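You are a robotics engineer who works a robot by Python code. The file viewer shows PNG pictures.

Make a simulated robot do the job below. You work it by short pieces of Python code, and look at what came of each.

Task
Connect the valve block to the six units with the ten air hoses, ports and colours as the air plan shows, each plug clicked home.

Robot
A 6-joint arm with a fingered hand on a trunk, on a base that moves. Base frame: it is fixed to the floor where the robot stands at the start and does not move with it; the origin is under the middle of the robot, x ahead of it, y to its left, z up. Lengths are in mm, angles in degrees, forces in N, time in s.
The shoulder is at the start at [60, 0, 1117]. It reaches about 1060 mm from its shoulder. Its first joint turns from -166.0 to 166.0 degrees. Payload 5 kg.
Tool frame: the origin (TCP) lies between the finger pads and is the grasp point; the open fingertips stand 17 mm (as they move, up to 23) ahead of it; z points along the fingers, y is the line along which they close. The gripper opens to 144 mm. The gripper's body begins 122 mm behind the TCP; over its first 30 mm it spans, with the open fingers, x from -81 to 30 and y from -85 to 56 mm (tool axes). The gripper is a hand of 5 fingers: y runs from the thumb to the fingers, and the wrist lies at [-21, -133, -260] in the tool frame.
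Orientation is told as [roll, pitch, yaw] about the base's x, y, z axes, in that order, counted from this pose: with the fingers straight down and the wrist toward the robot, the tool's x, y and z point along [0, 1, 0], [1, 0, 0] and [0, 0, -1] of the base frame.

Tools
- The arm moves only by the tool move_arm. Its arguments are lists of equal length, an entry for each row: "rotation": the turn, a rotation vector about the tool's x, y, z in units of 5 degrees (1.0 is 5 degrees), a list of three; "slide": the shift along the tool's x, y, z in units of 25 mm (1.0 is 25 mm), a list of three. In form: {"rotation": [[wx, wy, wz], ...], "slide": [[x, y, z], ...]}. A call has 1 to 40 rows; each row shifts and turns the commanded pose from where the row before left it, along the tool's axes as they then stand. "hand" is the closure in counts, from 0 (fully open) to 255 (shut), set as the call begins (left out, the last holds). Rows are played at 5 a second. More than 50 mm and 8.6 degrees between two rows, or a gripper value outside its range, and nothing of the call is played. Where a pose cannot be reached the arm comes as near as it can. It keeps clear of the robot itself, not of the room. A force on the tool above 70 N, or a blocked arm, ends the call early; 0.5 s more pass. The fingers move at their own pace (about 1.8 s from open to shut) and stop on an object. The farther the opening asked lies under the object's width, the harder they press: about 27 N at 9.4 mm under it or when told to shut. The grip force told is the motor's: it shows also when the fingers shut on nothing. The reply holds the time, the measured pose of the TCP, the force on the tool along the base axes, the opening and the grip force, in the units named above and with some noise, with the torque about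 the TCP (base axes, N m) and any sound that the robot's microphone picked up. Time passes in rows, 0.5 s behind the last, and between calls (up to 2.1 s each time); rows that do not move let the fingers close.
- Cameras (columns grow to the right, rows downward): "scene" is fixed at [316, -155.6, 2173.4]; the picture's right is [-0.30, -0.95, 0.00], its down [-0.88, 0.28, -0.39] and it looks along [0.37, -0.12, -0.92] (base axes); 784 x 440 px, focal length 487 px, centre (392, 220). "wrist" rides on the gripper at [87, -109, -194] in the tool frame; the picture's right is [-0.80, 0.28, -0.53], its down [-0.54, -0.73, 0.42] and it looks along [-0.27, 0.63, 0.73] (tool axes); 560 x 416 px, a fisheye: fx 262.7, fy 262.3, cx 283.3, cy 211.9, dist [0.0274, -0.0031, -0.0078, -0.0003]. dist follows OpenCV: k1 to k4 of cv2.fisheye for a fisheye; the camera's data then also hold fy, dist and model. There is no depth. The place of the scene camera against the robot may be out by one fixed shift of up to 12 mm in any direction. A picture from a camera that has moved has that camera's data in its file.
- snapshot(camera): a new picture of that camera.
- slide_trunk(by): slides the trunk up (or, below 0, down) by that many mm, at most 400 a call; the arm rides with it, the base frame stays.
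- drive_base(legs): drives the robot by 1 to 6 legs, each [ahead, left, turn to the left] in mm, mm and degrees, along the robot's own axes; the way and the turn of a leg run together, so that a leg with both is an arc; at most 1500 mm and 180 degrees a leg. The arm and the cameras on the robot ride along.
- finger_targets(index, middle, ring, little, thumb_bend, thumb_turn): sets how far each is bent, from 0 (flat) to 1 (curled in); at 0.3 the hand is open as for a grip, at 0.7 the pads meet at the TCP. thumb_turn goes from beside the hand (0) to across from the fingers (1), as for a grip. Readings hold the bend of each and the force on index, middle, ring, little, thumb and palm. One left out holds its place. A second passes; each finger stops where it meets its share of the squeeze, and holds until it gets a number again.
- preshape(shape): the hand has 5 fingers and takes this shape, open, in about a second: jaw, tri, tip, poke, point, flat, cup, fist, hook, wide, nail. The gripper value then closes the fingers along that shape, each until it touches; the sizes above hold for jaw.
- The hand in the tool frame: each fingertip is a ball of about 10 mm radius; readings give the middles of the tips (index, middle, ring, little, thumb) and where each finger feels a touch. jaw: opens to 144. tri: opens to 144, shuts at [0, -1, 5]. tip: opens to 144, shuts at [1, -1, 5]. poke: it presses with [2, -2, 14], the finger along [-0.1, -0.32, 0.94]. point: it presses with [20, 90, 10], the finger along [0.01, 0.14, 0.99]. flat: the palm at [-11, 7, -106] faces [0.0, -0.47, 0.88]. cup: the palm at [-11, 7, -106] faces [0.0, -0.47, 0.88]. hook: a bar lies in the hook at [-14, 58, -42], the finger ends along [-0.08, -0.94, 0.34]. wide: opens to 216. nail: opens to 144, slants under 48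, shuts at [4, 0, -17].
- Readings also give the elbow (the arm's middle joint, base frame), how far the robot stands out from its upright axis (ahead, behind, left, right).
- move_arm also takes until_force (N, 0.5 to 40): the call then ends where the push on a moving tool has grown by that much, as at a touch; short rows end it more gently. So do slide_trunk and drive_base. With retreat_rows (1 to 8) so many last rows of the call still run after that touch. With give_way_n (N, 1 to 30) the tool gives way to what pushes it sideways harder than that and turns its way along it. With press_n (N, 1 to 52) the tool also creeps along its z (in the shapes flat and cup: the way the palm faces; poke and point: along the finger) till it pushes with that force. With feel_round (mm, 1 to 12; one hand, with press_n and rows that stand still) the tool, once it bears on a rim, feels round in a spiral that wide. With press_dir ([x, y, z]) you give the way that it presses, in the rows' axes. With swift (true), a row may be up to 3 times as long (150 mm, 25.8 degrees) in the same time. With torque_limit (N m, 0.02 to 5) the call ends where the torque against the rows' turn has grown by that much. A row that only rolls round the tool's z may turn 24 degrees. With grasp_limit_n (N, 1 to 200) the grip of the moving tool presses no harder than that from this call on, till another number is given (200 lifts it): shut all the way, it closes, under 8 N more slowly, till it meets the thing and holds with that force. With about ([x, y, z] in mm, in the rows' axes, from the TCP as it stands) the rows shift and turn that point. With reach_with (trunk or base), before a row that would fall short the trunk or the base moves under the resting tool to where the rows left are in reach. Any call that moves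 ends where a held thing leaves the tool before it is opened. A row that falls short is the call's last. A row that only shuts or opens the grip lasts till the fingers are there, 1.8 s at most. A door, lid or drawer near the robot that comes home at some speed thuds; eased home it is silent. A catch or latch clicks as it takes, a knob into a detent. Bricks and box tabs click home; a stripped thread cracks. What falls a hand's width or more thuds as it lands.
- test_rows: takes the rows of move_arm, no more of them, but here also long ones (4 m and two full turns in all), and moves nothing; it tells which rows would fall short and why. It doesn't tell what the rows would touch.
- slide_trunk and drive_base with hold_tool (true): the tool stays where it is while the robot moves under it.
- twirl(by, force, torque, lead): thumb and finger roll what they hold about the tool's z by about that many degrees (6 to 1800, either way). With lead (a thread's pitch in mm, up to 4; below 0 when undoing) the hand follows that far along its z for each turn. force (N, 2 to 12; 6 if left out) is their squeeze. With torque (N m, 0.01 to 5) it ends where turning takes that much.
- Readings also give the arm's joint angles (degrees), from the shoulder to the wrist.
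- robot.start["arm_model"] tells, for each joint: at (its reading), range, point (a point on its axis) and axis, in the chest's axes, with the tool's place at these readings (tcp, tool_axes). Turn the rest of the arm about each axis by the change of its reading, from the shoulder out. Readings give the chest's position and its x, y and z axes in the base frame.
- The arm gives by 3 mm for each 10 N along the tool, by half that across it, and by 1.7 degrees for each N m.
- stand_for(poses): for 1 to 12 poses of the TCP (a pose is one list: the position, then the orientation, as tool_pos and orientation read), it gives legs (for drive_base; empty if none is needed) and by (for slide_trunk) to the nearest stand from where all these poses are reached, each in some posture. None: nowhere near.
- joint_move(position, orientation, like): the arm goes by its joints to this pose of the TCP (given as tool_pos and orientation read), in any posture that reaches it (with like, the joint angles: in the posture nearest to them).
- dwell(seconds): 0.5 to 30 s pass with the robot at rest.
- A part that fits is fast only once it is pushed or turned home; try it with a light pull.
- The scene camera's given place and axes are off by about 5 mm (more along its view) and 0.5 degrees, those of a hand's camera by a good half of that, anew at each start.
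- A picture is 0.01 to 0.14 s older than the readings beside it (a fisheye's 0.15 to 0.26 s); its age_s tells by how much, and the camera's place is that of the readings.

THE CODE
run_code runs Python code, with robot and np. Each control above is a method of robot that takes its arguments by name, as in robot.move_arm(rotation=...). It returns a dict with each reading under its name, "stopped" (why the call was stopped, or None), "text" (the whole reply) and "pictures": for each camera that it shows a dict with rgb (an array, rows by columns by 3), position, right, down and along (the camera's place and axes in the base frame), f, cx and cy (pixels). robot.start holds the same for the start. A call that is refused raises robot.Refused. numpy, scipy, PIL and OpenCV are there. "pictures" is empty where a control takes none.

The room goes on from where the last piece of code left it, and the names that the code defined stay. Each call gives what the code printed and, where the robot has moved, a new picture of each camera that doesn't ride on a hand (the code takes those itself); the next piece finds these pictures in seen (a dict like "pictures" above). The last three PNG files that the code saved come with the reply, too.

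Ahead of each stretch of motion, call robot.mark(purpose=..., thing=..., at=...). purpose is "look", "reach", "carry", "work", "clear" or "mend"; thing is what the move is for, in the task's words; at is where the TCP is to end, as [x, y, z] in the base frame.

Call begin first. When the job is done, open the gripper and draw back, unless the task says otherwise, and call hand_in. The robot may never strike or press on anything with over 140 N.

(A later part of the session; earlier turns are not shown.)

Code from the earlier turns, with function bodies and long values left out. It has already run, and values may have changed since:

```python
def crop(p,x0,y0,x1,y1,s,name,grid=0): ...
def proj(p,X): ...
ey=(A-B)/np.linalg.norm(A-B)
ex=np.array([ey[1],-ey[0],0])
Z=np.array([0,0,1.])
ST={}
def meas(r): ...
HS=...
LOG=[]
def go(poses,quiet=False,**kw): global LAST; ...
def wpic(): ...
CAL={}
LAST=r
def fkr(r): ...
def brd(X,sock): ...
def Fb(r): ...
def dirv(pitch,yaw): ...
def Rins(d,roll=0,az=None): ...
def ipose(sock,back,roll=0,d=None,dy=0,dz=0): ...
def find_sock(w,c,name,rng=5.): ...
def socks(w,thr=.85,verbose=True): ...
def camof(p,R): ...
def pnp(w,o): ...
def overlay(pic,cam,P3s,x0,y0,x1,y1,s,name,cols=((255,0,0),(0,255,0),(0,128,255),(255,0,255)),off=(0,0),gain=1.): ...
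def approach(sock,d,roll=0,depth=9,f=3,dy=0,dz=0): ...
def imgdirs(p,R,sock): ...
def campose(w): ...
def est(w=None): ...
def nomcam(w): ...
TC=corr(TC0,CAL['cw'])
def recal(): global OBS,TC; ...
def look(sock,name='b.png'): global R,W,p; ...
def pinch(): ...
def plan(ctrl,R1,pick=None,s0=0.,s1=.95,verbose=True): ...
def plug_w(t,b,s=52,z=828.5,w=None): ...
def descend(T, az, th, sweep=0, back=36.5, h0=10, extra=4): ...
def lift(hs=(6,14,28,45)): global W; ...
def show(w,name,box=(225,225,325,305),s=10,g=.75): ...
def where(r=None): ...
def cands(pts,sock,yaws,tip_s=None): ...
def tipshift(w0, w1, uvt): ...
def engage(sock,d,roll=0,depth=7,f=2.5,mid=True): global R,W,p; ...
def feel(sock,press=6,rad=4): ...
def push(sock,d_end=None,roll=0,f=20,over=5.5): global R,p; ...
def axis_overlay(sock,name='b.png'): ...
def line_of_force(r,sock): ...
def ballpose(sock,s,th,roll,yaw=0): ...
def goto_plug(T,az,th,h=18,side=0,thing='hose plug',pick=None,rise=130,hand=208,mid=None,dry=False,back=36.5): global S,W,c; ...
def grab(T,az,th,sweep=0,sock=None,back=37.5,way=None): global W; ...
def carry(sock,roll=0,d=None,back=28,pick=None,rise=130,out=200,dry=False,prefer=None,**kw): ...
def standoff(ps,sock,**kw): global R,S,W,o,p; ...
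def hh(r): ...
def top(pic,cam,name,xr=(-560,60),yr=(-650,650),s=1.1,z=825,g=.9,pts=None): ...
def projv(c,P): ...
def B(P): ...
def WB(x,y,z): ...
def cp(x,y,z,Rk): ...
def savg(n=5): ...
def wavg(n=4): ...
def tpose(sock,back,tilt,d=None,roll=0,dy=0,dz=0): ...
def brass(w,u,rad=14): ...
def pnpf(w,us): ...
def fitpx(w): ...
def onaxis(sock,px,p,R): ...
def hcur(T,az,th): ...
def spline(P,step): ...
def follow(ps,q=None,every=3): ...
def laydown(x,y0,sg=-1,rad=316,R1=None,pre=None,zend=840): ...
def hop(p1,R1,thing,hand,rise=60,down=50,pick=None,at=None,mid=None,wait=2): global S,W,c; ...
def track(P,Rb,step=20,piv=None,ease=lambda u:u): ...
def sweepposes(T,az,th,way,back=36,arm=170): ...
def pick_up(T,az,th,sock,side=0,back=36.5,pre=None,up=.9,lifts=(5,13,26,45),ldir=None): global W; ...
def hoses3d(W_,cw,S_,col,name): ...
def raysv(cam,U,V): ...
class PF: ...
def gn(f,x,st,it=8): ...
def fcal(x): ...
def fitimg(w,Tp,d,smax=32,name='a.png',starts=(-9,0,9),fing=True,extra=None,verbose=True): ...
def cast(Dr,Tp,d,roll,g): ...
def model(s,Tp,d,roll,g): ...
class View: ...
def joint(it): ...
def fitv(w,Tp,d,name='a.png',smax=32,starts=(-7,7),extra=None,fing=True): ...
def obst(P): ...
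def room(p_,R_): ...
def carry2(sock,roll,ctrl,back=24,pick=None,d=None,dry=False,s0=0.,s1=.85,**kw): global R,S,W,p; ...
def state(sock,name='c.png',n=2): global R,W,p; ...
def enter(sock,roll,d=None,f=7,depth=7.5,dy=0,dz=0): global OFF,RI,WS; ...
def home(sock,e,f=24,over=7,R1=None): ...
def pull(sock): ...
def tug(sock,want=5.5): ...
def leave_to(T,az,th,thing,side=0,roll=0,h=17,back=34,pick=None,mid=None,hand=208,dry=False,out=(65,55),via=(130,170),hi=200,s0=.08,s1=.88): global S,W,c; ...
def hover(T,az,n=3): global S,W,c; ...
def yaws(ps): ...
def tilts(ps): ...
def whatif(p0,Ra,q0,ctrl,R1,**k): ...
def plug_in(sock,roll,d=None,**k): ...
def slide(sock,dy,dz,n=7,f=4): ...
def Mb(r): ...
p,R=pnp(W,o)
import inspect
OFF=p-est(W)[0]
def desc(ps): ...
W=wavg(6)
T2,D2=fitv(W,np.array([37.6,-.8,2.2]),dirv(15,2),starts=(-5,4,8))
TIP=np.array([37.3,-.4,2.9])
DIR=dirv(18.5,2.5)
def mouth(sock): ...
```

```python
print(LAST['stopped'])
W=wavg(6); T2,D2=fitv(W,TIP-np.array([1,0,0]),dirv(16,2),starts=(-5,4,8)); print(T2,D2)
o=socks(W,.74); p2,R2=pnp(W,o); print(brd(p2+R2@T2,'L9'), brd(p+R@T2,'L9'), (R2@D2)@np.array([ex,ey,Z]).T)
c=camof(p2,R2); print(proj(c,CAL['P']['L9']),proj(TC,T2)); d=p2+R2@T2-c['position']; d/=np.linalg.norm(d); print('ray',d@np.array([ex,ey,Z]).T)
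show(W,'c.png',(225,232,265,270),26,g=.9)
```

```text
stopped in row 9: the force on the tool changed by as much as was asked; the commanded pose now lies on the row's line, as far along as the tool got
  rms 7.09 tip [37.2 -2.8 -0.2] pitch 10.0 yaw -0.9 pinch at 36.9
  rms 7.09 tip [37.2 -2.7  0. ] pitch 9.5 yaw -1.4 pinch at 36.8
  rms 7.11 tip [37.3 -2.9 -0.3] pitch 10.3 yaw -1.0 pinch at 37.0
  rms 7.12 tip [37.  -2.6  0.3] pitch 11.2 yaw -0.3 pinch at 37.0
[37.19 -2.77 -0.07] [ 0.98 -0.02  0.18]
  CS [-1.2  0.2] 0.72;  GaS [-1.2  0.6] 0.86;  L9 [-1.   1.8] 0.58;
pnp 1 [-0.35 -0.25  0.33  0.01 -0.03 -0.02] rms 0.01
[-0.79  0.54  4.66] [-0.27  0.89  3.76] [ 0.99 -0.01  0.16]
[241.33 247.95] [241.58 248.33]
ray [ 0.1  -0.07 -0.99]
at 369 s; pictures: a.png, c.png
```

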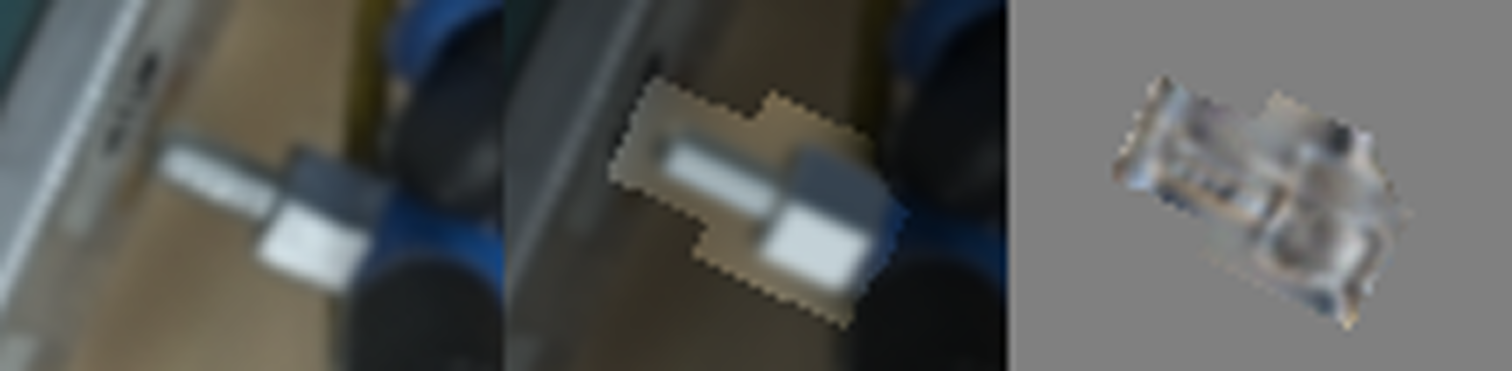

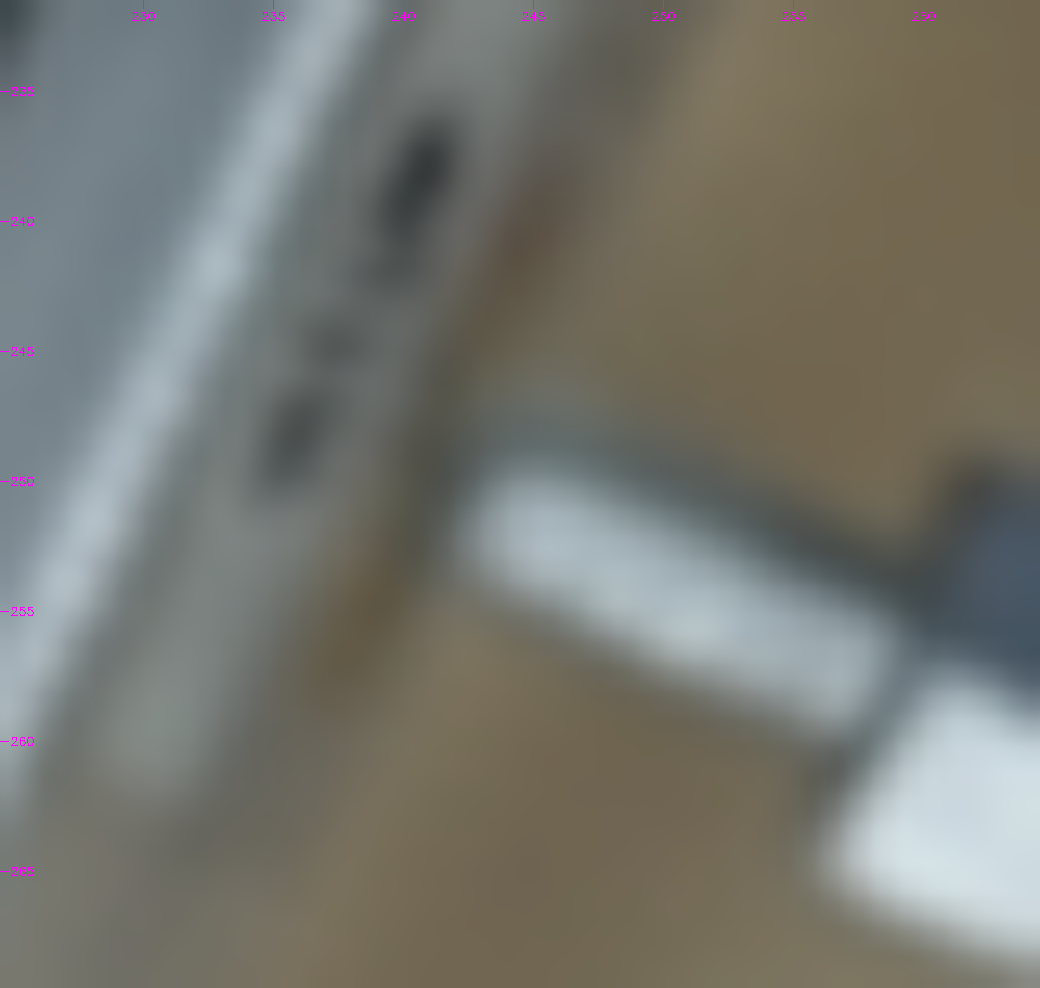

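```python
TIP=T2; DIR=D2; OFF=(p2-est(W)[0]+OFF)/2; WS=W
e=slide('L9',-.6,-4.3,n=7,f=4); print(mouth('L9'),LAST['finger forces'],LAST.get('touch'))
```

```text
tip [1.63 0.46 0.9 ] F [-1.   0.6  1.5] grip 2.1 12.9 [[4.2, 12.0, -14.5], [0.0, -16.6, -17.1]] heard None shift [1.  0.7]
[-51.  -8. -59.] [20.4, 0.1, 0.0, 0.1, 20.3, 0.0] [[1.5, 4.9, -8.5], None, None, None, [-1.1, -7.8, -8.2]]
at 371 s; pictures: scene, c.png
```

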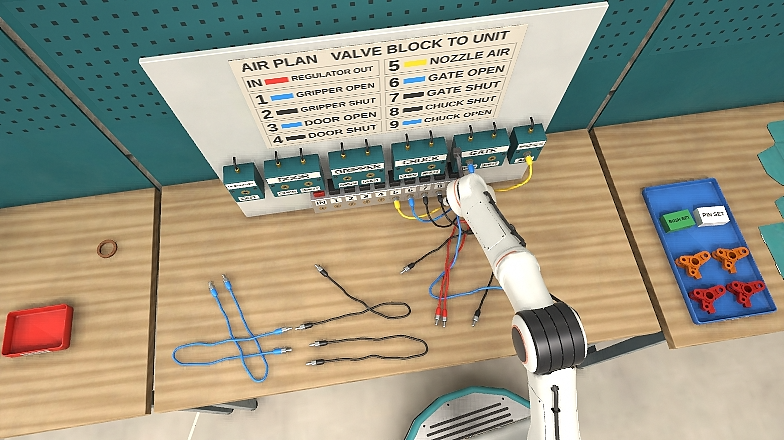

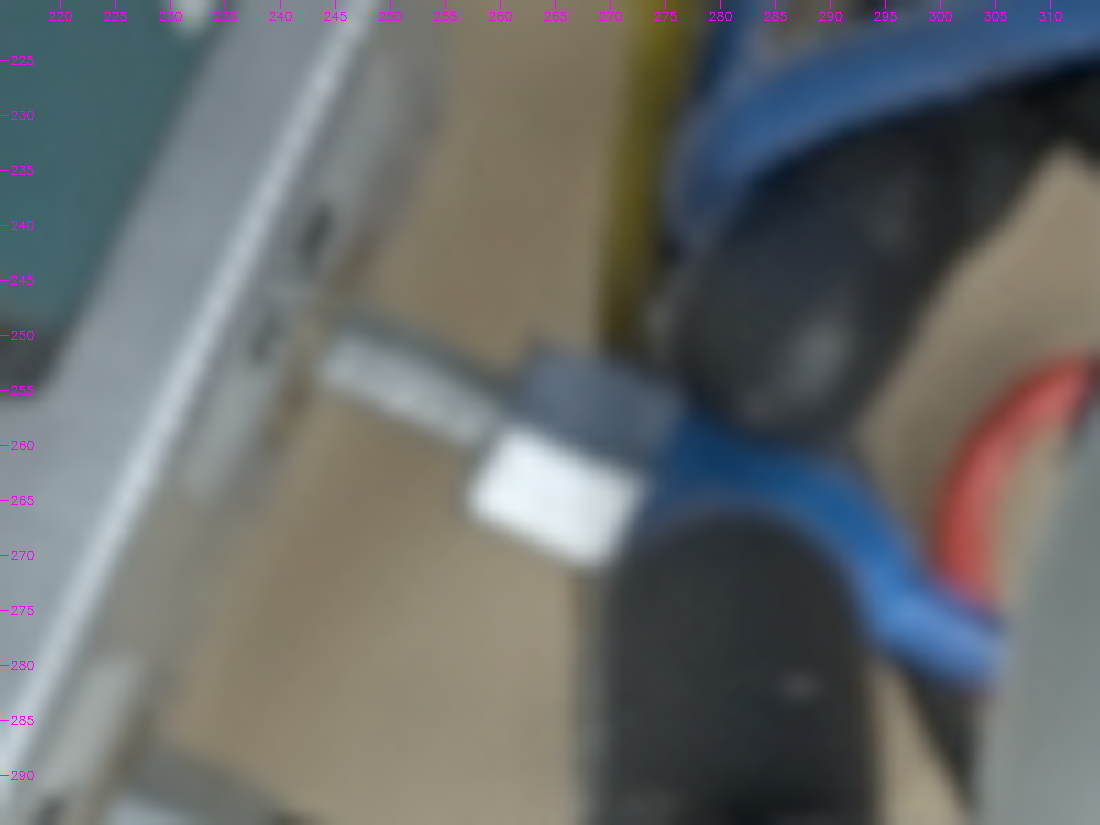

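```python
W=wavg(6); T2,D2=fitv(W,TIP-np.array([1,0,0]),DIR,starts=(-6,5,10)); print(T2,D2)
o=socks(W,.7); p2,R2=pnp(W,o); print(brd(p2+R2@T2,'L9'), brd(p+R@T2,'L9'), (R2@D2)@np.array([ex,ey,Z]).T)
c=camof(p2,R2); print(proj(c,CAL['P']['L9']),proj(TC,T2))
show(W,'c.png',(227,234,267,272),26,g=.9)
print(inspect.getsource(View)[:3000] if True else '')
```

```text
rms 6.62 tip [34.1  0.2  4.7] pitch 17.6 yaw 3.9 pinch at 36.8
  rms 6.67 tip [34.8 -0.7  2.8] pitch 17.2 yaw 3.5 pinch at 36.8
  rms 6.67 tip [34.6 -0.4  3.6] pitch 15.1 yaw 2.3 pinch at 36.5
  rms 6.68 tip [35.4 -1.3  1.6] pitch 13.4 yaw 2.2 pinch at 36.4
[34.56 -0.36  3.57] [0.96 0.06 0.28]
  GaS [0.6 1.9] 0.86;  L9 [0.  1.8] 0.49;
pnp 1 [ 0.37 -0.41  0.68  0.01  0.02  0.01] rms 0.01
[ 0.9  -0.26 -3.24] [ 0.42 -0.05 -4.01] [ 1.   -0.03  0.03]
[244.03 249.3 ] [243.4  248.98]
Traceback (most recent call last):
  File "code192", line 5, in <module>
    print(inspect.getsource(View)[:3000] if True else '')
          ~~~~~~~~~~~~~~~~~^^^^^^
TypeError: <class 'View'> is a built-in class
at 371 s; pictures: a.png, c.png
```

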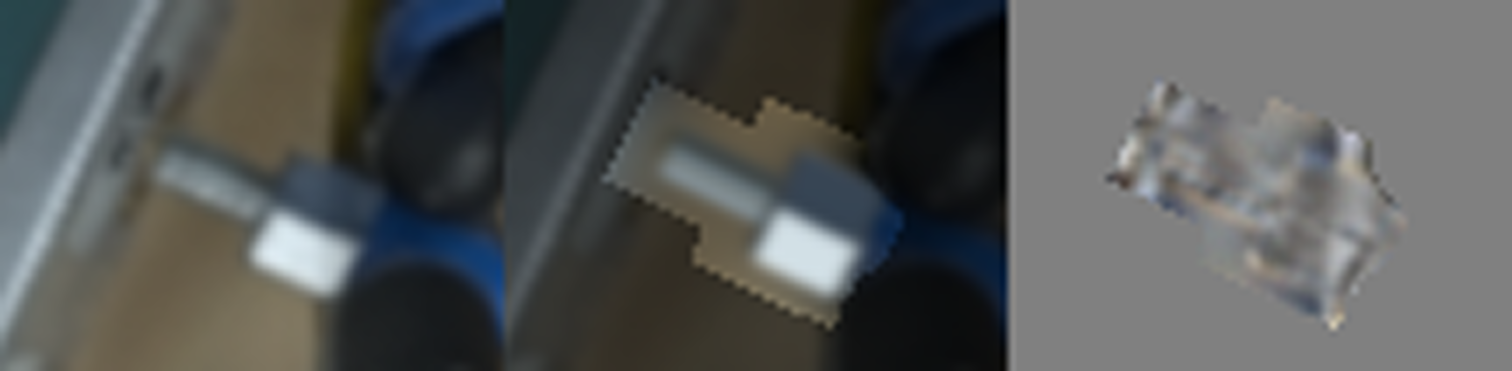

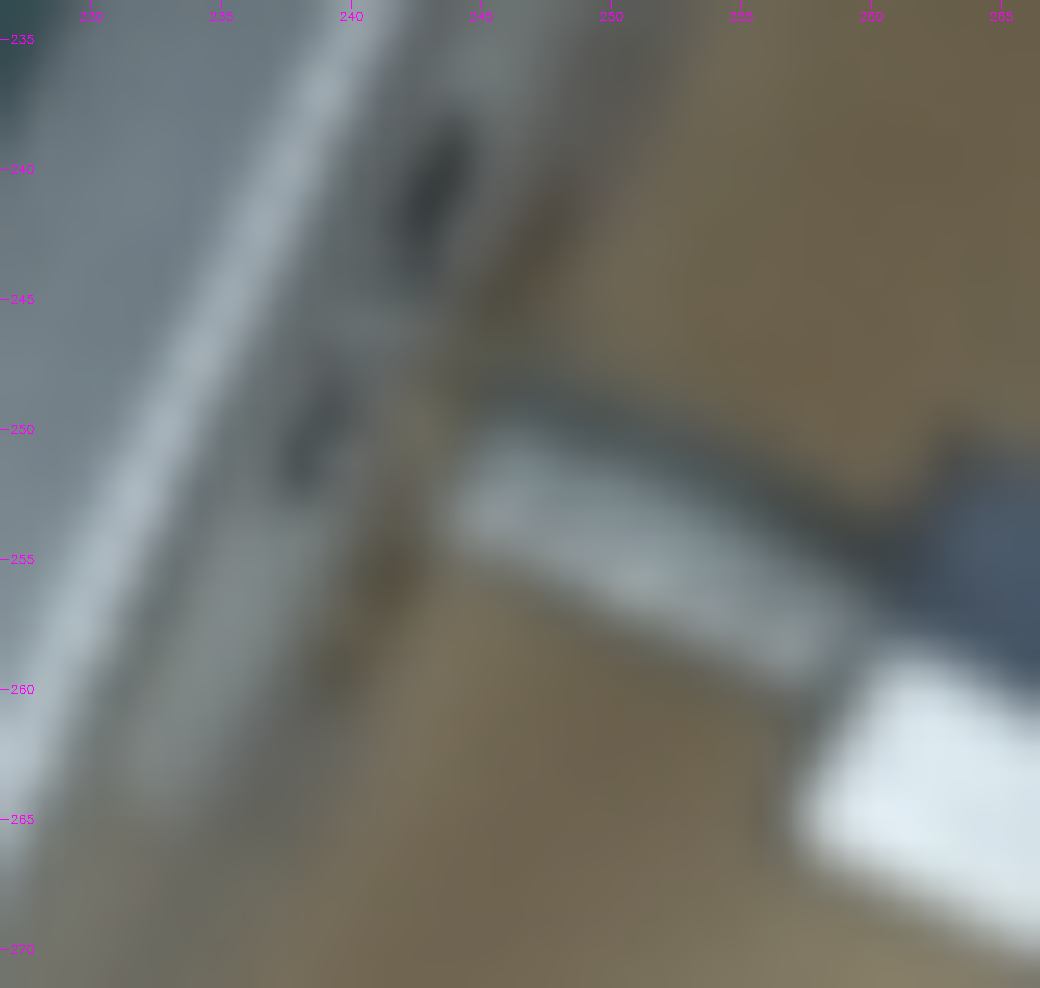

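```python
TIP=np.array([35.3,-1.3,1.8]); DIR=dirv(13.5,2); WS=W
p0=ST['p'].copy(); R_=ST['R']
go([(p0+ex*s+Z*z,R_) for s,z in ((1.5,0),(3,.5),(4.5,1.2),(6,2),(7.5,2.8))],until_force=6,quiet=True); print(LAST['stopped'] and LAST['stopped'][:18])
e=state('L9'); print(mouth('L9'),LAST['finger forces'],LAST.get('touch'))
```

```text
stopped in row 5: 
tip [ 3.37 -0.82 -2.82] F [-3.5 -0.7  0.2] grip 1.4 27.1 [[5.5, 12.4, -13.5], [1.3, -15.6, -17.0]] heard None shift [ 1.  -0.8]
[ -2.   2. -56.] [28.2, 0.0, 0.0, 0.0, 27.2, 0.1] [[4.7, 6.8, -8.0], None, None, None, [3.4, -8.6, -8.6]]
at 372 s; pictures: scene, c.png
```

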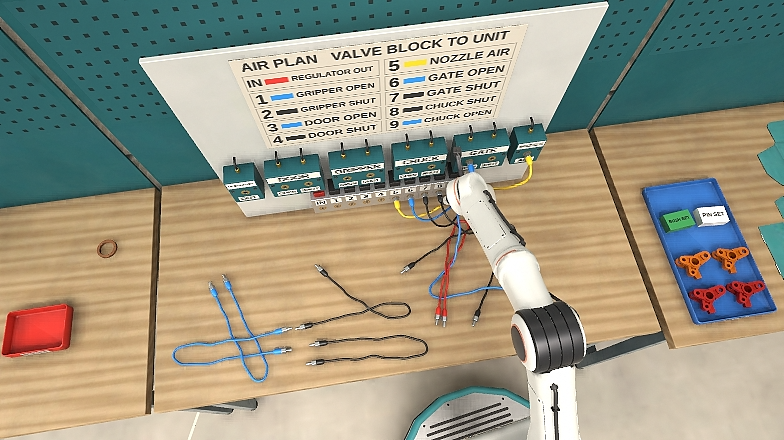

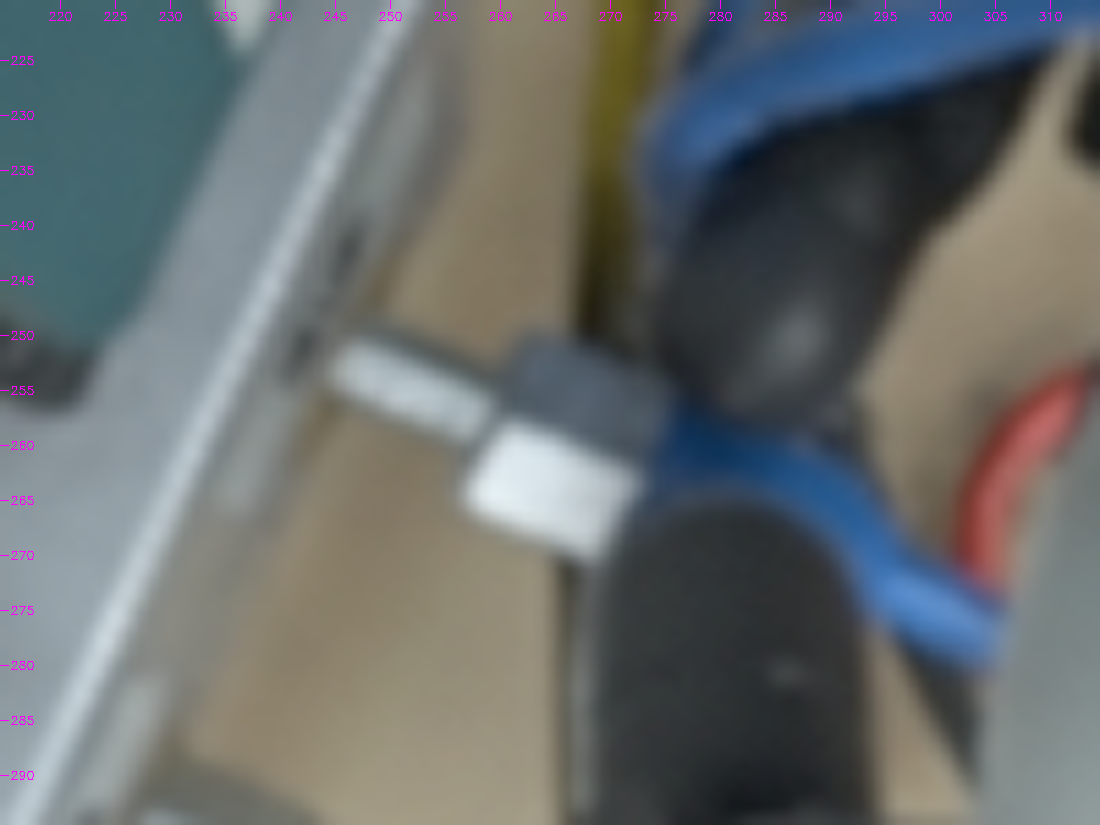

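```python
W=wavg(6); o=socks(W,.7); p2,R2=pnp(W,o)
for z in (-4.5,-6,-7.5): print(brd(p2+R2@np.array([2,-1.7,z]),'L9'),brd(p+R@np.array([2,-1.7,z]),'L9'))
T2,D2=fitv(W,TIP,DIR,starts=(-6,5,10)); print(brd(p2+R2@T2,'L9'), (R2@D2)@np.array([ex,ey,Z]).T)
c=camof(p2,R2); print([proj(c,CAL['P']['L9']-ex*s).round(1) for s in (0,12,24,36,48)])
for r in LOG[-4:]: print(brd(meas(r)[0],'L9'),brd(fkr(r)[0],'L9'),Fb(r),r['grip_width'],r['gripper_force'])
show(W,'c.png',(235,230,315,290),14,g=.8)
```

```text
GaS [0.  0.4] 0.86;  L9 [0. 1.] 0.39;
pnp 1 [ 0.04 -0.1   0.15  0.    0.    0.  ] rms 0.0
[-30.08   0.3   -7.3 ] [-30.18   0.26  -7.56]
[-30.56  -0.3   -6.01] [-30.66  -0.34  -6.27]
[-31.04  -0.89  -4.72] [-31.14  -0.93  -4.98]
  rms 10.03 tip [36.6 -3.5 -1.3] pitch 3.0 yaw -7.4 pinch at 33.8
  rms 10.10 tip [33.2  0.7  6.8] pitch 26.7 yaw 4.9 pinch at 36.6
  rms 10.17 tip [33.3  1.   7.6] pitch 24.7 yaw 3.5 pinch at 36.8
  rms 10.36 tip [34.6  0.4  5.9] pitch 16.2 yaw 0.2 pinch at 35.8
[ 3.95 -0.24 -2.79] [0.99 0.03 0.13]
[array([246.3, 251. ]), array([259.1, 256.8]), array([271.9, 262.5]), array([284.8, 268.1]), array([297.5, 273.7])]
[-60.42   4.5  -13.12] [-58.39   4.94 -10.6 ] [-1.7 -0.8  0.1] 3.5 12.7
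[-35.35   1.21  -8.52] [-35.21   2.29  -8.05] [-1.4 -0.6 -1.3] 2.6 26.9
[-33.72   1.15 -12.02] [-32.32   1.17 -10.43] [-1.   0.6  1.5] 2.1 12.9
[-31.47   0.99 -13.02] [-29.43   1.39 -10.8 ] [-3.5 -0.7  0.2] 1.4 27.1
at 372 s; pictures: a.png, c.png
```

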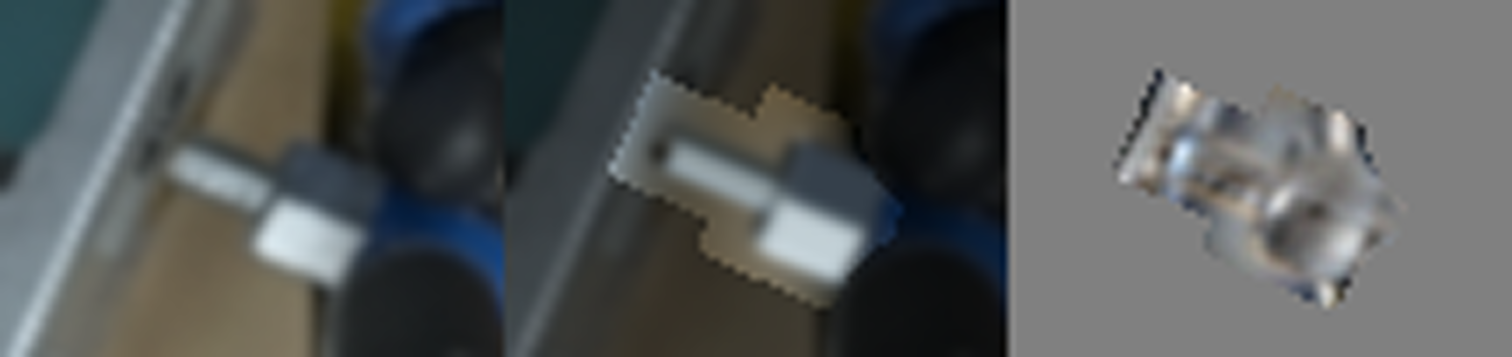

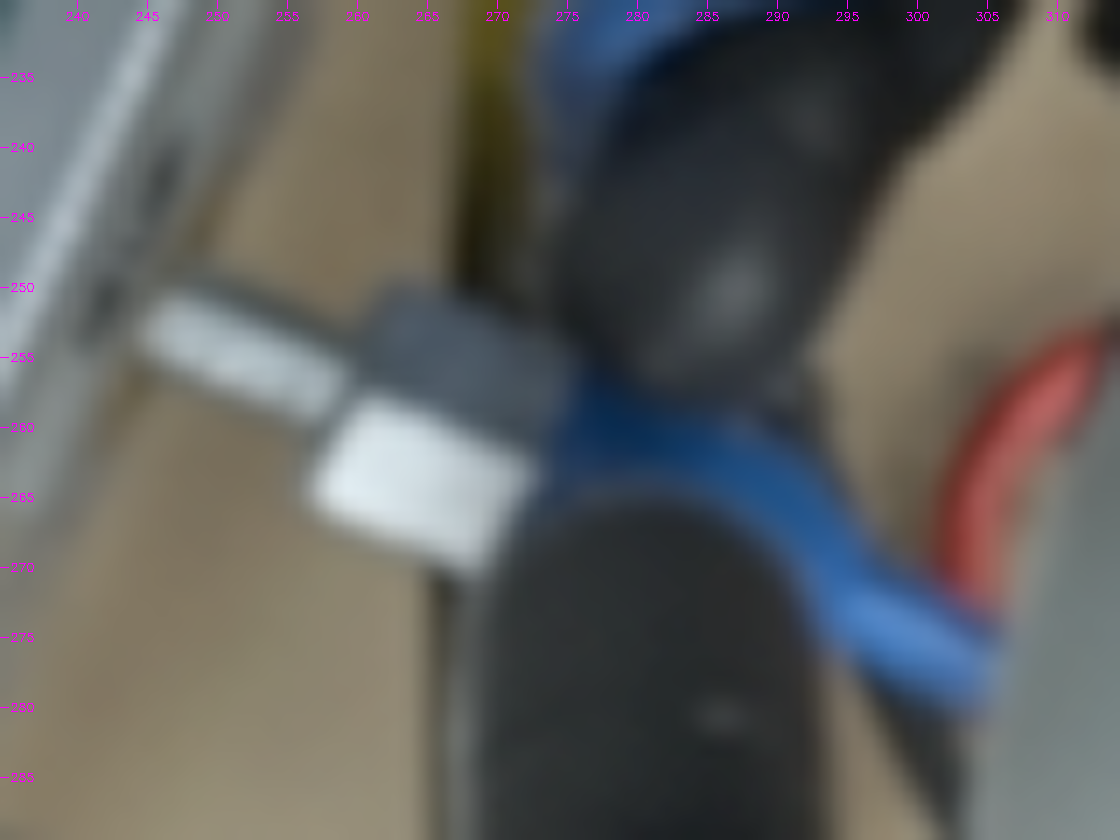

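```python
p0=ST['p'].copy(); R_=ST['R']
go([(p0+ex*s+Z*z,R_) for s,z in ((.3,2),(.8,4),(1.8,5.8),(3.5,6.3),(5.5,6.3),(7.5,6.3))],until_force=7,quiet=True); print(LAST['stopped'] and LAST['stopped'][:18])
e=state('L9'); print(brd(p+R@np.array([2,-1.7,-6]),'L9'),mouth('L9'),LAST['finger forces'],LAST.get('touch'))
```

```text
stopped in row 4: 
tip [ 3.02 -0.78 -0.55] F [-2.  -0.3  0.4] grip 0.5 27.2 [[2.6, 11.6, -14.2], [-0.3, -14.7, -16.6]] heard None shift [ 1.  -0.3]
[-30.99  -0.3   -4.11] [   1. -128.  -69.] [31.8, 0.0, 0.0, 0.0, 32.6, 0.0] [[0.8, 5.2, -7.5], None, None, None, [-0.7, -7.8, -9.4]]
at 374 s; pictures: scene, c.png
```

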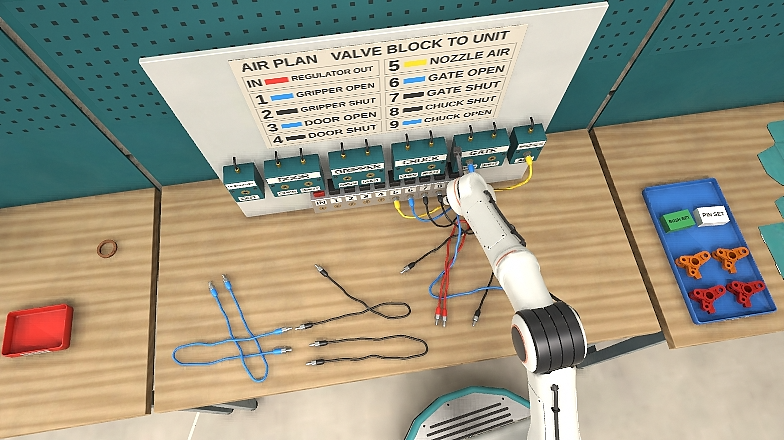

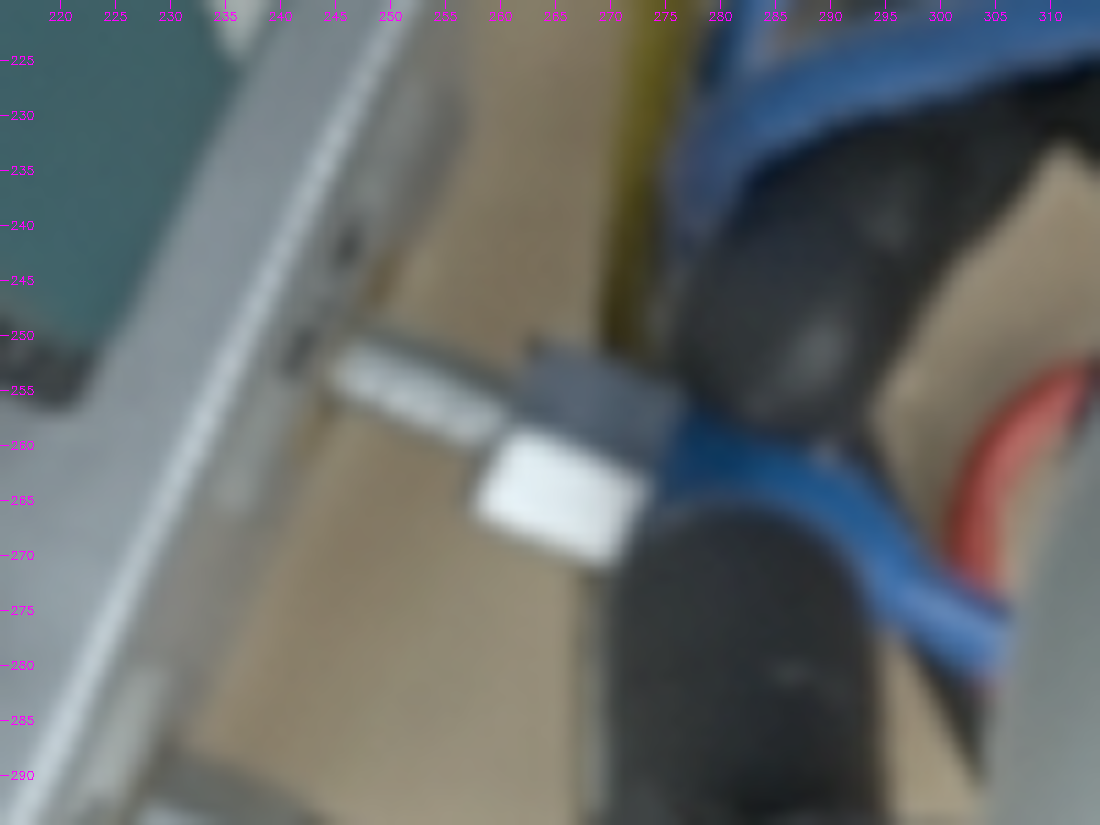

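```python
for i,r in enumerate(LOG):
    if r.get('shape')=='nail' and r['gripper_force']>5 and r.get('touch') and r['touch'][0] and r['touch'][4] and r['tool_pos'][0]>780:
        ft=np.array(r['fingertips'])[[0,4]]; print(i,round(r['clock']),B(meas(r)[0]).round(),'w',r['grip_width'],r['gripper_force'],ft.tolist(),r['touch'][0],r['touch'][4],Fb(r),r.get('heard') or '')
for th in (9,12,15):
  for ro in (10,17,24,32,40,48):
    R1=Rins(dirv(th,0),ro); p1=CAL['P']['L9']-ex*24-R1@np.array([1.,-1.5,-6]); print(th,ro,room(p1,R1))
```

```text
.3] [4.8, -6.8, -16.8] [ 8.4  0.2 -0.7] 
46 126 [-71. -69. 903.] w 4.3 26.5 [[6.7, 11.6, -15.4], [3.7, -14.9, -18.6]] [6.2, 6.1, -10.1] [8.3, -8.5, -10.8] [-0.7  1.   1.4] 
47 127 [-45. -70. 899.] w 3.3 26.8 [[3.8, 12.8, -14.7], [0.8, -15.3, -18.5]] [0.8, 6.8, -8.7] [3.3, -8.4, -9.9] [-8.5 -3.4  0.5] 
48 129 [-44. -68. 900.] w 2.9 27.5 [[3.8, 12.8, -14.7], [-1.3, -15.7, -18.3]] [0.9, 5.4, -9.7] [1.7, -7.7, -9.6] [-7.6 -1.5  2.1] 
49 131 [-50. -61. 898.] w 2.9 26.6 [[4.2, 12.3, -15.0], [0.8, -14.5, -18.0]] [2.1, 5.4, -9.7] [0.0, -7.9, -9.6] [0.1 0.1 0.3] 
50 134 [-32. -62. 900.] w 3.2 27.1 [[4.2, 12.3, -15.0], [0.8, -14.5, -18.0]] [2.6, 5.9, -10.1] [0.7, -8.1, -10.6] [ 0.5 -0.   1.5] 
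51 153 [-29. -62. 901.] w 3.5 27.4 [[5.3, 11.5, -15.6], [1.3, -15.6, -17.9]] [2.8, 5.8, -9.0] [2.2, -9.2, -9.6] [-4.   0.2  0.1] 
52 155 [-16. -64. 905.] w 4.5 27.0 [[3.5, 12.1, -16.0], [-3.9, -14.7, -18.5]] [0.5, 6.5, -8.3] [-1.6, -8.0, -10.8] [-22.2  -1.    3.7] 
55 160 [-30. -62. 899.] w 8.3 10.0 [[3.9, 12.7, -14.6], [2.4, -17.6, -18.4]] [5.9, 6.4, -18.2] [4.0, -9.9, -20.2] [-0.9 -0.2  0.1] 
56 162 [-27. -60. 895.] w 7.6 26.9 [[5.1, 11.6, -16.1], [0.4, -13.9, -19.4]] [6.5, 6.7, -18.4] [3.1, -10.6, -22.0] [-6.2  0.4 -1.1] 
57 162 [-27. -58. 895.] w 7.3 26.6 [[5.1, 11.6, -16.1], [2.0, -14.4, -21.1]] [7.5, 6.7, -19.1] [3.7, -12.5, -21.7] [-2.9 -4.9  0.6] 
58 164 [-25. -58. 895.] w 6.6 27.3 [[5.1, 11.6, -16.1], [0.7, -11.4, -21.6]] [5.6, 7.1, -18.6] [1.4, -15.0, -22.3] [-9.9 -2.1  0.2] 
60 168 [-26. -56. 898.] w 11.2 27.1 [[4.4, 14.5, -17.0], [2.5, -14.9, -19.5]] [4.9, 6.9, -18.9] [4.4, -8.2, -19.7] [-1.   0.  -0.3] 
61 170 [-19. -55. 896.] w 11.9 27.1 [[5.1, 13.9, -17.7], [1.0, -15.8, -19.6]] [5.0, 7.7, -18.4] [1.8, -9.6, -19.5] [-18.7   1.3   1.1] 
62 171 [-15. -54. 898.] w 12.0 27.0 [[3.6, 15.3, -17.2], [1.0, -15.8, -19.6]] [4.8, 9.6, -19.0] [1.1, -9.3, -20.7] [-20.2  -1.   -0.5] snap
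63 172 [-15. -55. 897.] w 11.2 26.8 [[3.6, 15.3, -17.2], [1.6, -14.9, -19.9]] [4.9, 9.4, -18.6] [2.4, -7.3, -20.4] [-2.4 -0.6 -0.6] 
64 172 [-16. -54. 898.] w 10.6 27.2 [[4.1, 15.3, -16.0], [3.2, -14.4, -18.3]] [5.8, 8.5, -17.5] [3.4, -7.9, -20.4] [ 3.9 -2.6 -0.3] 
70 195 [ -65. -217. 1051.] w 8.0 9.6 [[5.7, 12.6, -15.4], [5.5, -16.9, -18.6]] [4.1, 7.2, -17.2] [5.0, -7.5, -17.5] [-0.4  0.9 -0.3] 
72 199 [ -68. -216. 1052.] w 0.0 27.7 [[5.0, 6.7, -16.6], [2.6, -13.0, -16.7]] [10.5, 2.4, -12.7] [9.6, -6.1, -9.2] [-0.5 -0.3 -0.6] 
73 201 [ -62. -217. 1047.] w 0.0 27.3 [[5.0, 6.7, -16.6], [3.0, -11.9, -17.0]] [10.5, 1.8, -11.7] [10.0, -5.8, -7.5] [ 0.9  0.7 -0.3] 
74 202 [ -53. -218. 1046.] w 0.0 26.4 [[5.3, 6.7, -15.1], [3.0, -11.9, -17.0]] [9.6, 2.0, -13.3] [9.0, -6.4, -7.7] [-2.9  0.3 -1.4] 
75 205 [ -54. -222. 1045.] w 0.0 27.3 [[5.7, 7.2, -15.5], [2.6, -12.3, -16.5]] [9.7, 2.5, -13.3] [10.7, -5.8, -8.7] [-2.2 -0.  -0.8] 
76 207 [ -50. -222. 1041.] w 0.0 26.6 [[5.7, 7.2, -15.5], [2.6, -12.3, -16.5]] [10.1, 1.0, -11.4] [9.9, -6.2, -9.2] [-1.6  0.3 -0.1] 
77 211 [ -52. -218. 1058.] w 0.0 27.7 [[5.0, 7.4, -15.4], [1.5, -12.0, -16.3]] [10.0, 1.8, -7.9] [10.3, -5.9, -5.6] [-4.5 -0.6 -5. ] 
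78 213 [ -43. -219. 1060.] w 0.0 27.6 [[5.0, 7.4, -15.4], [0.8, -11.7, -16.7]] [9.2, 1.9, -9.5] [9.6, -6.8, -5.6] [ 0.6 -0.4 -0.9] 
79 214 [ -41. -217. 1060.] w 0.0 26.9 [[5.0, 7.4, -15.4], [0.8, -11.7, -16.7]] [8.4, 2.1, -8.2] [7.9, -6.9, -5.5] [-8.1 -1.8  1.8] snap
80 215 [ -43. -219. 1060.] w 0.0 27.0 [[5.0, 7.4, -15.4], [0.8, -11.7, -16.7]] [8.6, 2.0, -7.6] [8.4, -6.4, -5.4] [ 4.9 -1.7 -1.1] 
102 300 [ -65. -104.  901.] w 4.4 12.7 [[5.0, 11.6, -15.1], [3.0, -15.7, -17.5]] [2.2, 5.4, -10.0] [1.3, -8.3, -10.9] [-0.6  0.7  0. ] 
103 302 [ -33. -102.  903.] w 4.0 26.5 [[8.6, 12.6, -14.4], [1.6, -15.0, -17.8]] [8.8, 6.2, -8.8] [1.7, -7.3, -9.3] [ 1.2 -1.5 -1.1] 
104 304 [ -21. -102.  906.] w 4.6 26.8 [[5.9, 11.4, -15.8], [0.3, -15.2, -17.1]] [3.0, 6.1, -10.1] [-0.9, -7.7, -10.9] [-13.9  -2.4   2.1] snap
105 305 [ -21. -103.  905.] w 4.4 27.2 [[4.4, 11.8, -15.0], [2.1, -15.5, -17.1]] [2.4, 5.0, -10.3] [-1.1, -7.7, -11.0] [2.  0.  0.6] 
106 306 [ -24. -103.  905.] w 4.5 26.7 [[5.2, 10.9, -15.7], [4.6, -17.2, -16.6]] [1.7, 5.5, -10.4] [1.1, -8.0, -9.6] [ 6.  -1.2  0.1] 
110 326 [ -61. -142.  902.] w 2.4 12.3 [[3.6, 12.3, -15.6], [2.9, -15.9, -16.9]] [0.6, 5.8, -8.7] [2.1, -8.1, -9.3] [-0.7  1.5  0.9] 
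111 328 [ -35. -147.  905.] w 1.5 26.9 [[5.6, 11.1, -14.7], [1.5, -15.9, -16.8]] [2.7, 5.3, -10.0] [3.2, -9.4, -8.1] [-2.1  0.6  0.9] 
112 330 [ -34. -146.  903.] w 1.4 27.4 [[5.6, 11.1, -14.7], [1.5, -15.9, -16.8]] [2.6, 4.6, -10.6] [3.5, -8.9, -7.6] [-1.5  0.6  2. ] 
113 331 [ -29. -146.  903.] w 1.3 26.9 [[5.6, 11.1, -14.7], [1.5, -15.9, -16.8]] [2.6, 5.0, -9.5] [3.3, -8.9, -8.2] [-8.4  1.4  1.5] 
114 333 [ -18. -148.  905.] w 2.4 26.9 [[5.6, 11.1, -14.7], [-3.6, -16.1, -17.0]] [1.1, 4.9, -9.1] [-6.4, -8.0, -9.9] [-29.   -0.1   6.1] 
115 334 [ -18. -148.  904.] w 1.7 26.5 [[5.6, 11.1, -14.7], [-1.8, -15.7, -16.7]] [2.6, 5.2, -8.0] [-5.0, -8.3, -10.2] [-6.7 -1.8  1.8] 
118 338 [ -25. -140.  898.] w 12.0 26.4 [[7.3, 14.6, -16.7], [3.7, -16.4, -19.3]] [8.1, 8.4, -19.1] [3.6, -7.9, -19.0] [-6.2  0.3  0.4] 
119 340 [ -17. -142.  897.] w 12.4 26.8 [[7.7, 15.0, -17.0], [-1.9, -15.7, -19.9]] [8.5, 8.5, -18.8] [-1.2, -7.0, -21.2] [-24.9   1.7  -0.1] 
120 340 [ -19. -141.  896.] w 10.9 27.1 [[9.1, 15.4, -16.8], [-0.9, -15.1, -18.2]] [9.3, 8.2, -17.9] [1.1, -7.4, -20.0] [-6.2  2.6  0.5] 
122 344 [ -26. -143.  897.] w 10.8 27.1 [[5.2, 14.1, -17.3], [3.2, -16.2, -17.6]] [4.1, 7.4, -18.2] [3.9, -8.5, -15.5] [1.1 0.5 1.7] 
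123 346 [ -18. -143.  898.] w 11.0 26.8 [[5.2, 14.1, -17.3], [-1.6, -14.7, -19.2]] [3.2, 8.2, -17.9] [-1.4, -7.6, -18.5] [-19.    3.5   2.6] 
124 347 [ -12. -141.  899.] w 10.1 27.1 [[4.5, 13.4, -17.9], [-3.7, -13.9, -20.9]] [4.8, 7.6, -17.7] [-1.1, -6.2, -20.1] [-19.2   3.5   4.3] snap
125 348 [ -15. -141.  899.] w 9.5 27.1 [[4.9, 12.9, -16.7], [-1.5, -14.4, -19.7]] [3.9, 7.8, -18.4] [0.0, -6.0, -18.6] [2.4 2.5 1.4] 
126 349 [ -14. -140.  899.] w 7.4 27.3 [[6.0, 11.8, -16.4], [-0.1, -13.6, -19.0]] [4.1, 8.3, -17.4] [0.5, -6.7, -18.1] [9.1 2.1 0. ] 
132 366 [ -60. -185.  901.] w 3.5 12.7 [[5.0, 11.7, -14.6], [3.2, -15.8, -16.8]] [1.4, 5.6, -10.5] [2.5, -8.9, -10.0] [-1.7 -0.8  0.1] 
133 369 [ -35. -189.  906.] w 2.6 26.9 [[5.0, 11.7, -14.6], [0.0, -16.6, -17.1]] [1.2, 4.0, -9.1] [-1.0, -7.8, -9.1] [-1.4 -0.6 -1.3] 
134 371 [ -34. -189.  902.] w 2.1 12.9 [[4.2, 12.0, -14.5], [0.0, -16.6, -17.1]] [1.5, 4.9, -8.5] [-1.1, -7.8, -8.2] [-1.   0.6  1.5] 
135 372 [ -31. -189.  902.] w 1.4 27.1 [[5.5, 12.4, -13.5], [1.3, -15.6, -17.0]] [4.7, 6.8, -8.0] [3.4, -8.6, -8.6] [-3.5 -0.7  0.2] 
136 374 [ -31. -189.  903.] w 0.5 27.2 [[2.6, 11.6, -14.2], [-0.3, -14.7, -16.6]] [0.8, 5.2, -7.5] [-0.7, -7.8, -9.4] [-2.  -0.3  0.4] 
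9 10 [-17.  46.  24.   4.   3.  38.  24.  82.  74.  33.   8.  24.  16.]
9 17 [-10.  51.  24.  -8.   4.  39.  29.  83.  75.  33.   6.  26.  16.]
9 24 [ -6.  53.  16. -14.   8.  41.  32.  84.  76.  34.   6.  28.  16.]
9 32 [-11.  53.  12. -14.   9.  46.  36.  86.  76.  35.   5.  29.  16.]
9 40 [-10.  50.  11.  -7.  11.  54.  41.  88.  77.  35.   6.  29.  16.]
9 48 [-17.  44.  20.   8.  16.  63.  45.  90.  77.  36.   7.  28.  16.]
12 10 [-15.  55.  34.  10.   5.  44.  27.  85.  76.  34.  12.  25.  18.]
12 17 [-7. 59. 32. -1.  7. 45. 31. 86. 77. 35. 10. 27. 18.]
12 24 [-4. 62. 22. -7. 10. 47. 34. 87. 77. 36. 10. 29. 18.]
12 32 [-12.  62.  17.  -7.  14.  52.  38.  89.  78.  36.  10.  30.  18.]
12 40 [-8. 59. 16. -1. 17. 59. 43. 91. 78. 37. 10. 30. 18.]
12 48 [-17.  54.  25.  12.  21.  68.  47.  92.  78.  37.  11.  29.  18.]
15 10 [-12.  65.  44.  16.   9.  51.  30.  87.  77.  36.  16.  26.  17.]
15 17 [-5. 69. 38.  6. 10. 51. 33. 88. 78. 36. 15. 28. 19.]
15 24 [-2. 71. 28.  1. 14. 53. 36. 89. 79. 37. 14. 30. 19.]
15 32 [-4. 71. 23.  1. 20. 57. 40. 91. 79. 37. 14. 31. 20.]
15 40 [-6. 69. 22.  6. 23. 64. 44. 93. 79. 38. 14. 31. 20.]
15 48 [-15.  65.  29.  17.  27.  73.  48.  91.  80.  38.  16.  30.  20.]
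at 374 s; pictures: none, as the robot has not moved
```

```python
e=slide('L9',0,6.,n=7,f=7); print(brd(p+R@np.array([1,-1.7,-5]),'L9'),mouth('L9'),LAST['finger forces'],LAST.get('touch'),LAST['stopped'])
```

```text
tip [ 4.94 -0.17  1.48] F [-4.8 -0.8 -6.8] grip 0.1 26.5 [[2.6, 11.6, -14.2], [-0.3, -14.7, -16.6]] heard None shift [ 1.  -0.6]
[-29.7    0.84  -3.18] [ 126. -357.  -80.] [31.2, 0.0, 0.1, 0.1, 31.1, 0.0] [[2.8, 5.1, -8.4], None, None, None, [-0.4, -7.9, -7.7]] None
at 376 s; pictures: scene, c.png
```

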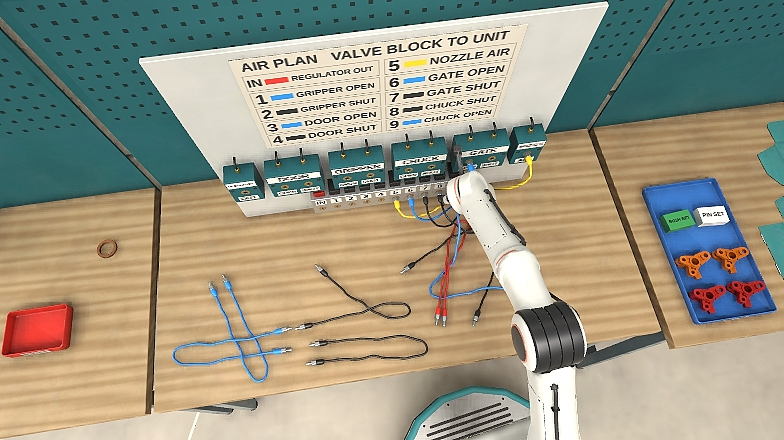

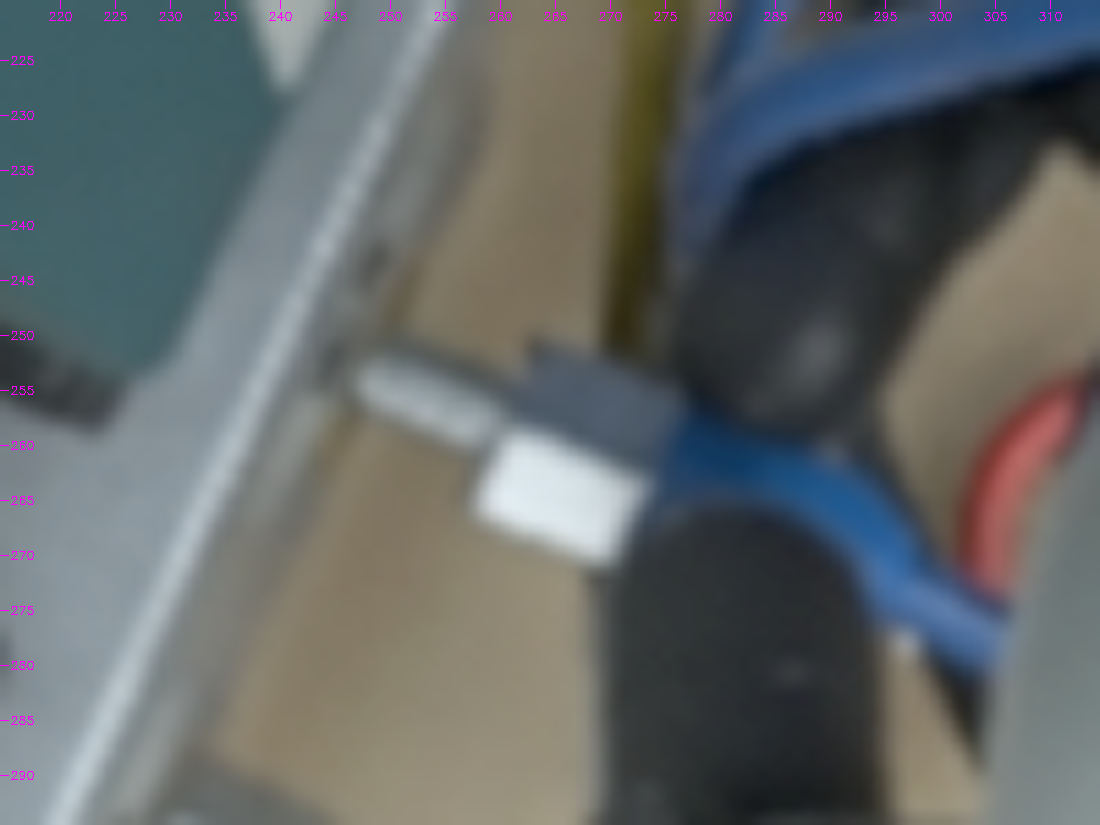

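```python
W=wavg(6); crop(W,0,0,560,416,2,'b.png'); show(W,'c.png',(300,120,460,280),6.5,g=.8)
r=LAST; print(r['text'])
print(room(p,R))
for k in range(3):
    w=wpic(); print(Fb(w['r']),Mb(w['r']))
c=camof(p,R); print(B(c['position']))
```

```text
clock: 375.7
tool_pos: [854.1, -502.2, 906.1]
orientation: [19.9, 24.2, -96.1]
force: [-4.9, -0.1, -6.8]
wrist_torque: [0.11, -0.22, -0.11]
grip_width: 0.1
gripper_force: 26.5
shape: nail
bend: [0.74, 1.0, 1.0, 1.0, 0.54, 1.0]
finger forces: [31.2, 0.0, 0.1, 0.1, 31.1, 0.0]
fingertips: [[2.6, 11.6, -14.2], [-12.0, -3.2, -83.5], [-34.7, -6.2, -92.8], [-52.6, -8.0, -100.7], [-0.3, -14.7, -16.6]]
touch: [[2.8, 5.1, -8.4], -, -, -, [-0.4, -7.9, -7.7]]
joint angles: [4.4, 39.3, 0.0, 83.3, -34.5, 50.5, 102.2]
elbow: [380.7, -439.4, 1367.8]
joints allow a turn about the tool's z of: [70.0, -40.0]
trunk travel left (down, up): [-526.0, 64.0]
robot x, y, heading: [72.3, -417.4, -0.3]
stands out: [817.0, 319.0, 319.0, 319.0]
chest position: [71.4, -414.9, 1118.1]
chest axes: [[1.0, -0.0042, -0.0015], [0.0042, 1.0, -0.0002], [0.0015, 0.0002, 1.0]]
[ 3. 92. 42. 19. 25. 69. 42. 98. 84. 43. 28. 34. 24.]
[-4.8 -0.8 -6.8] [ 142. -201. -110.]
[-4.8 -0.8 -6.8] [ 142. -201. -110.]
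[-4.8 -0.8 -6.8] [ 142. -201. -110.]
[ -15.99 -174.12 1143.58]
at 376 s; pictures: b.png, c.png
```

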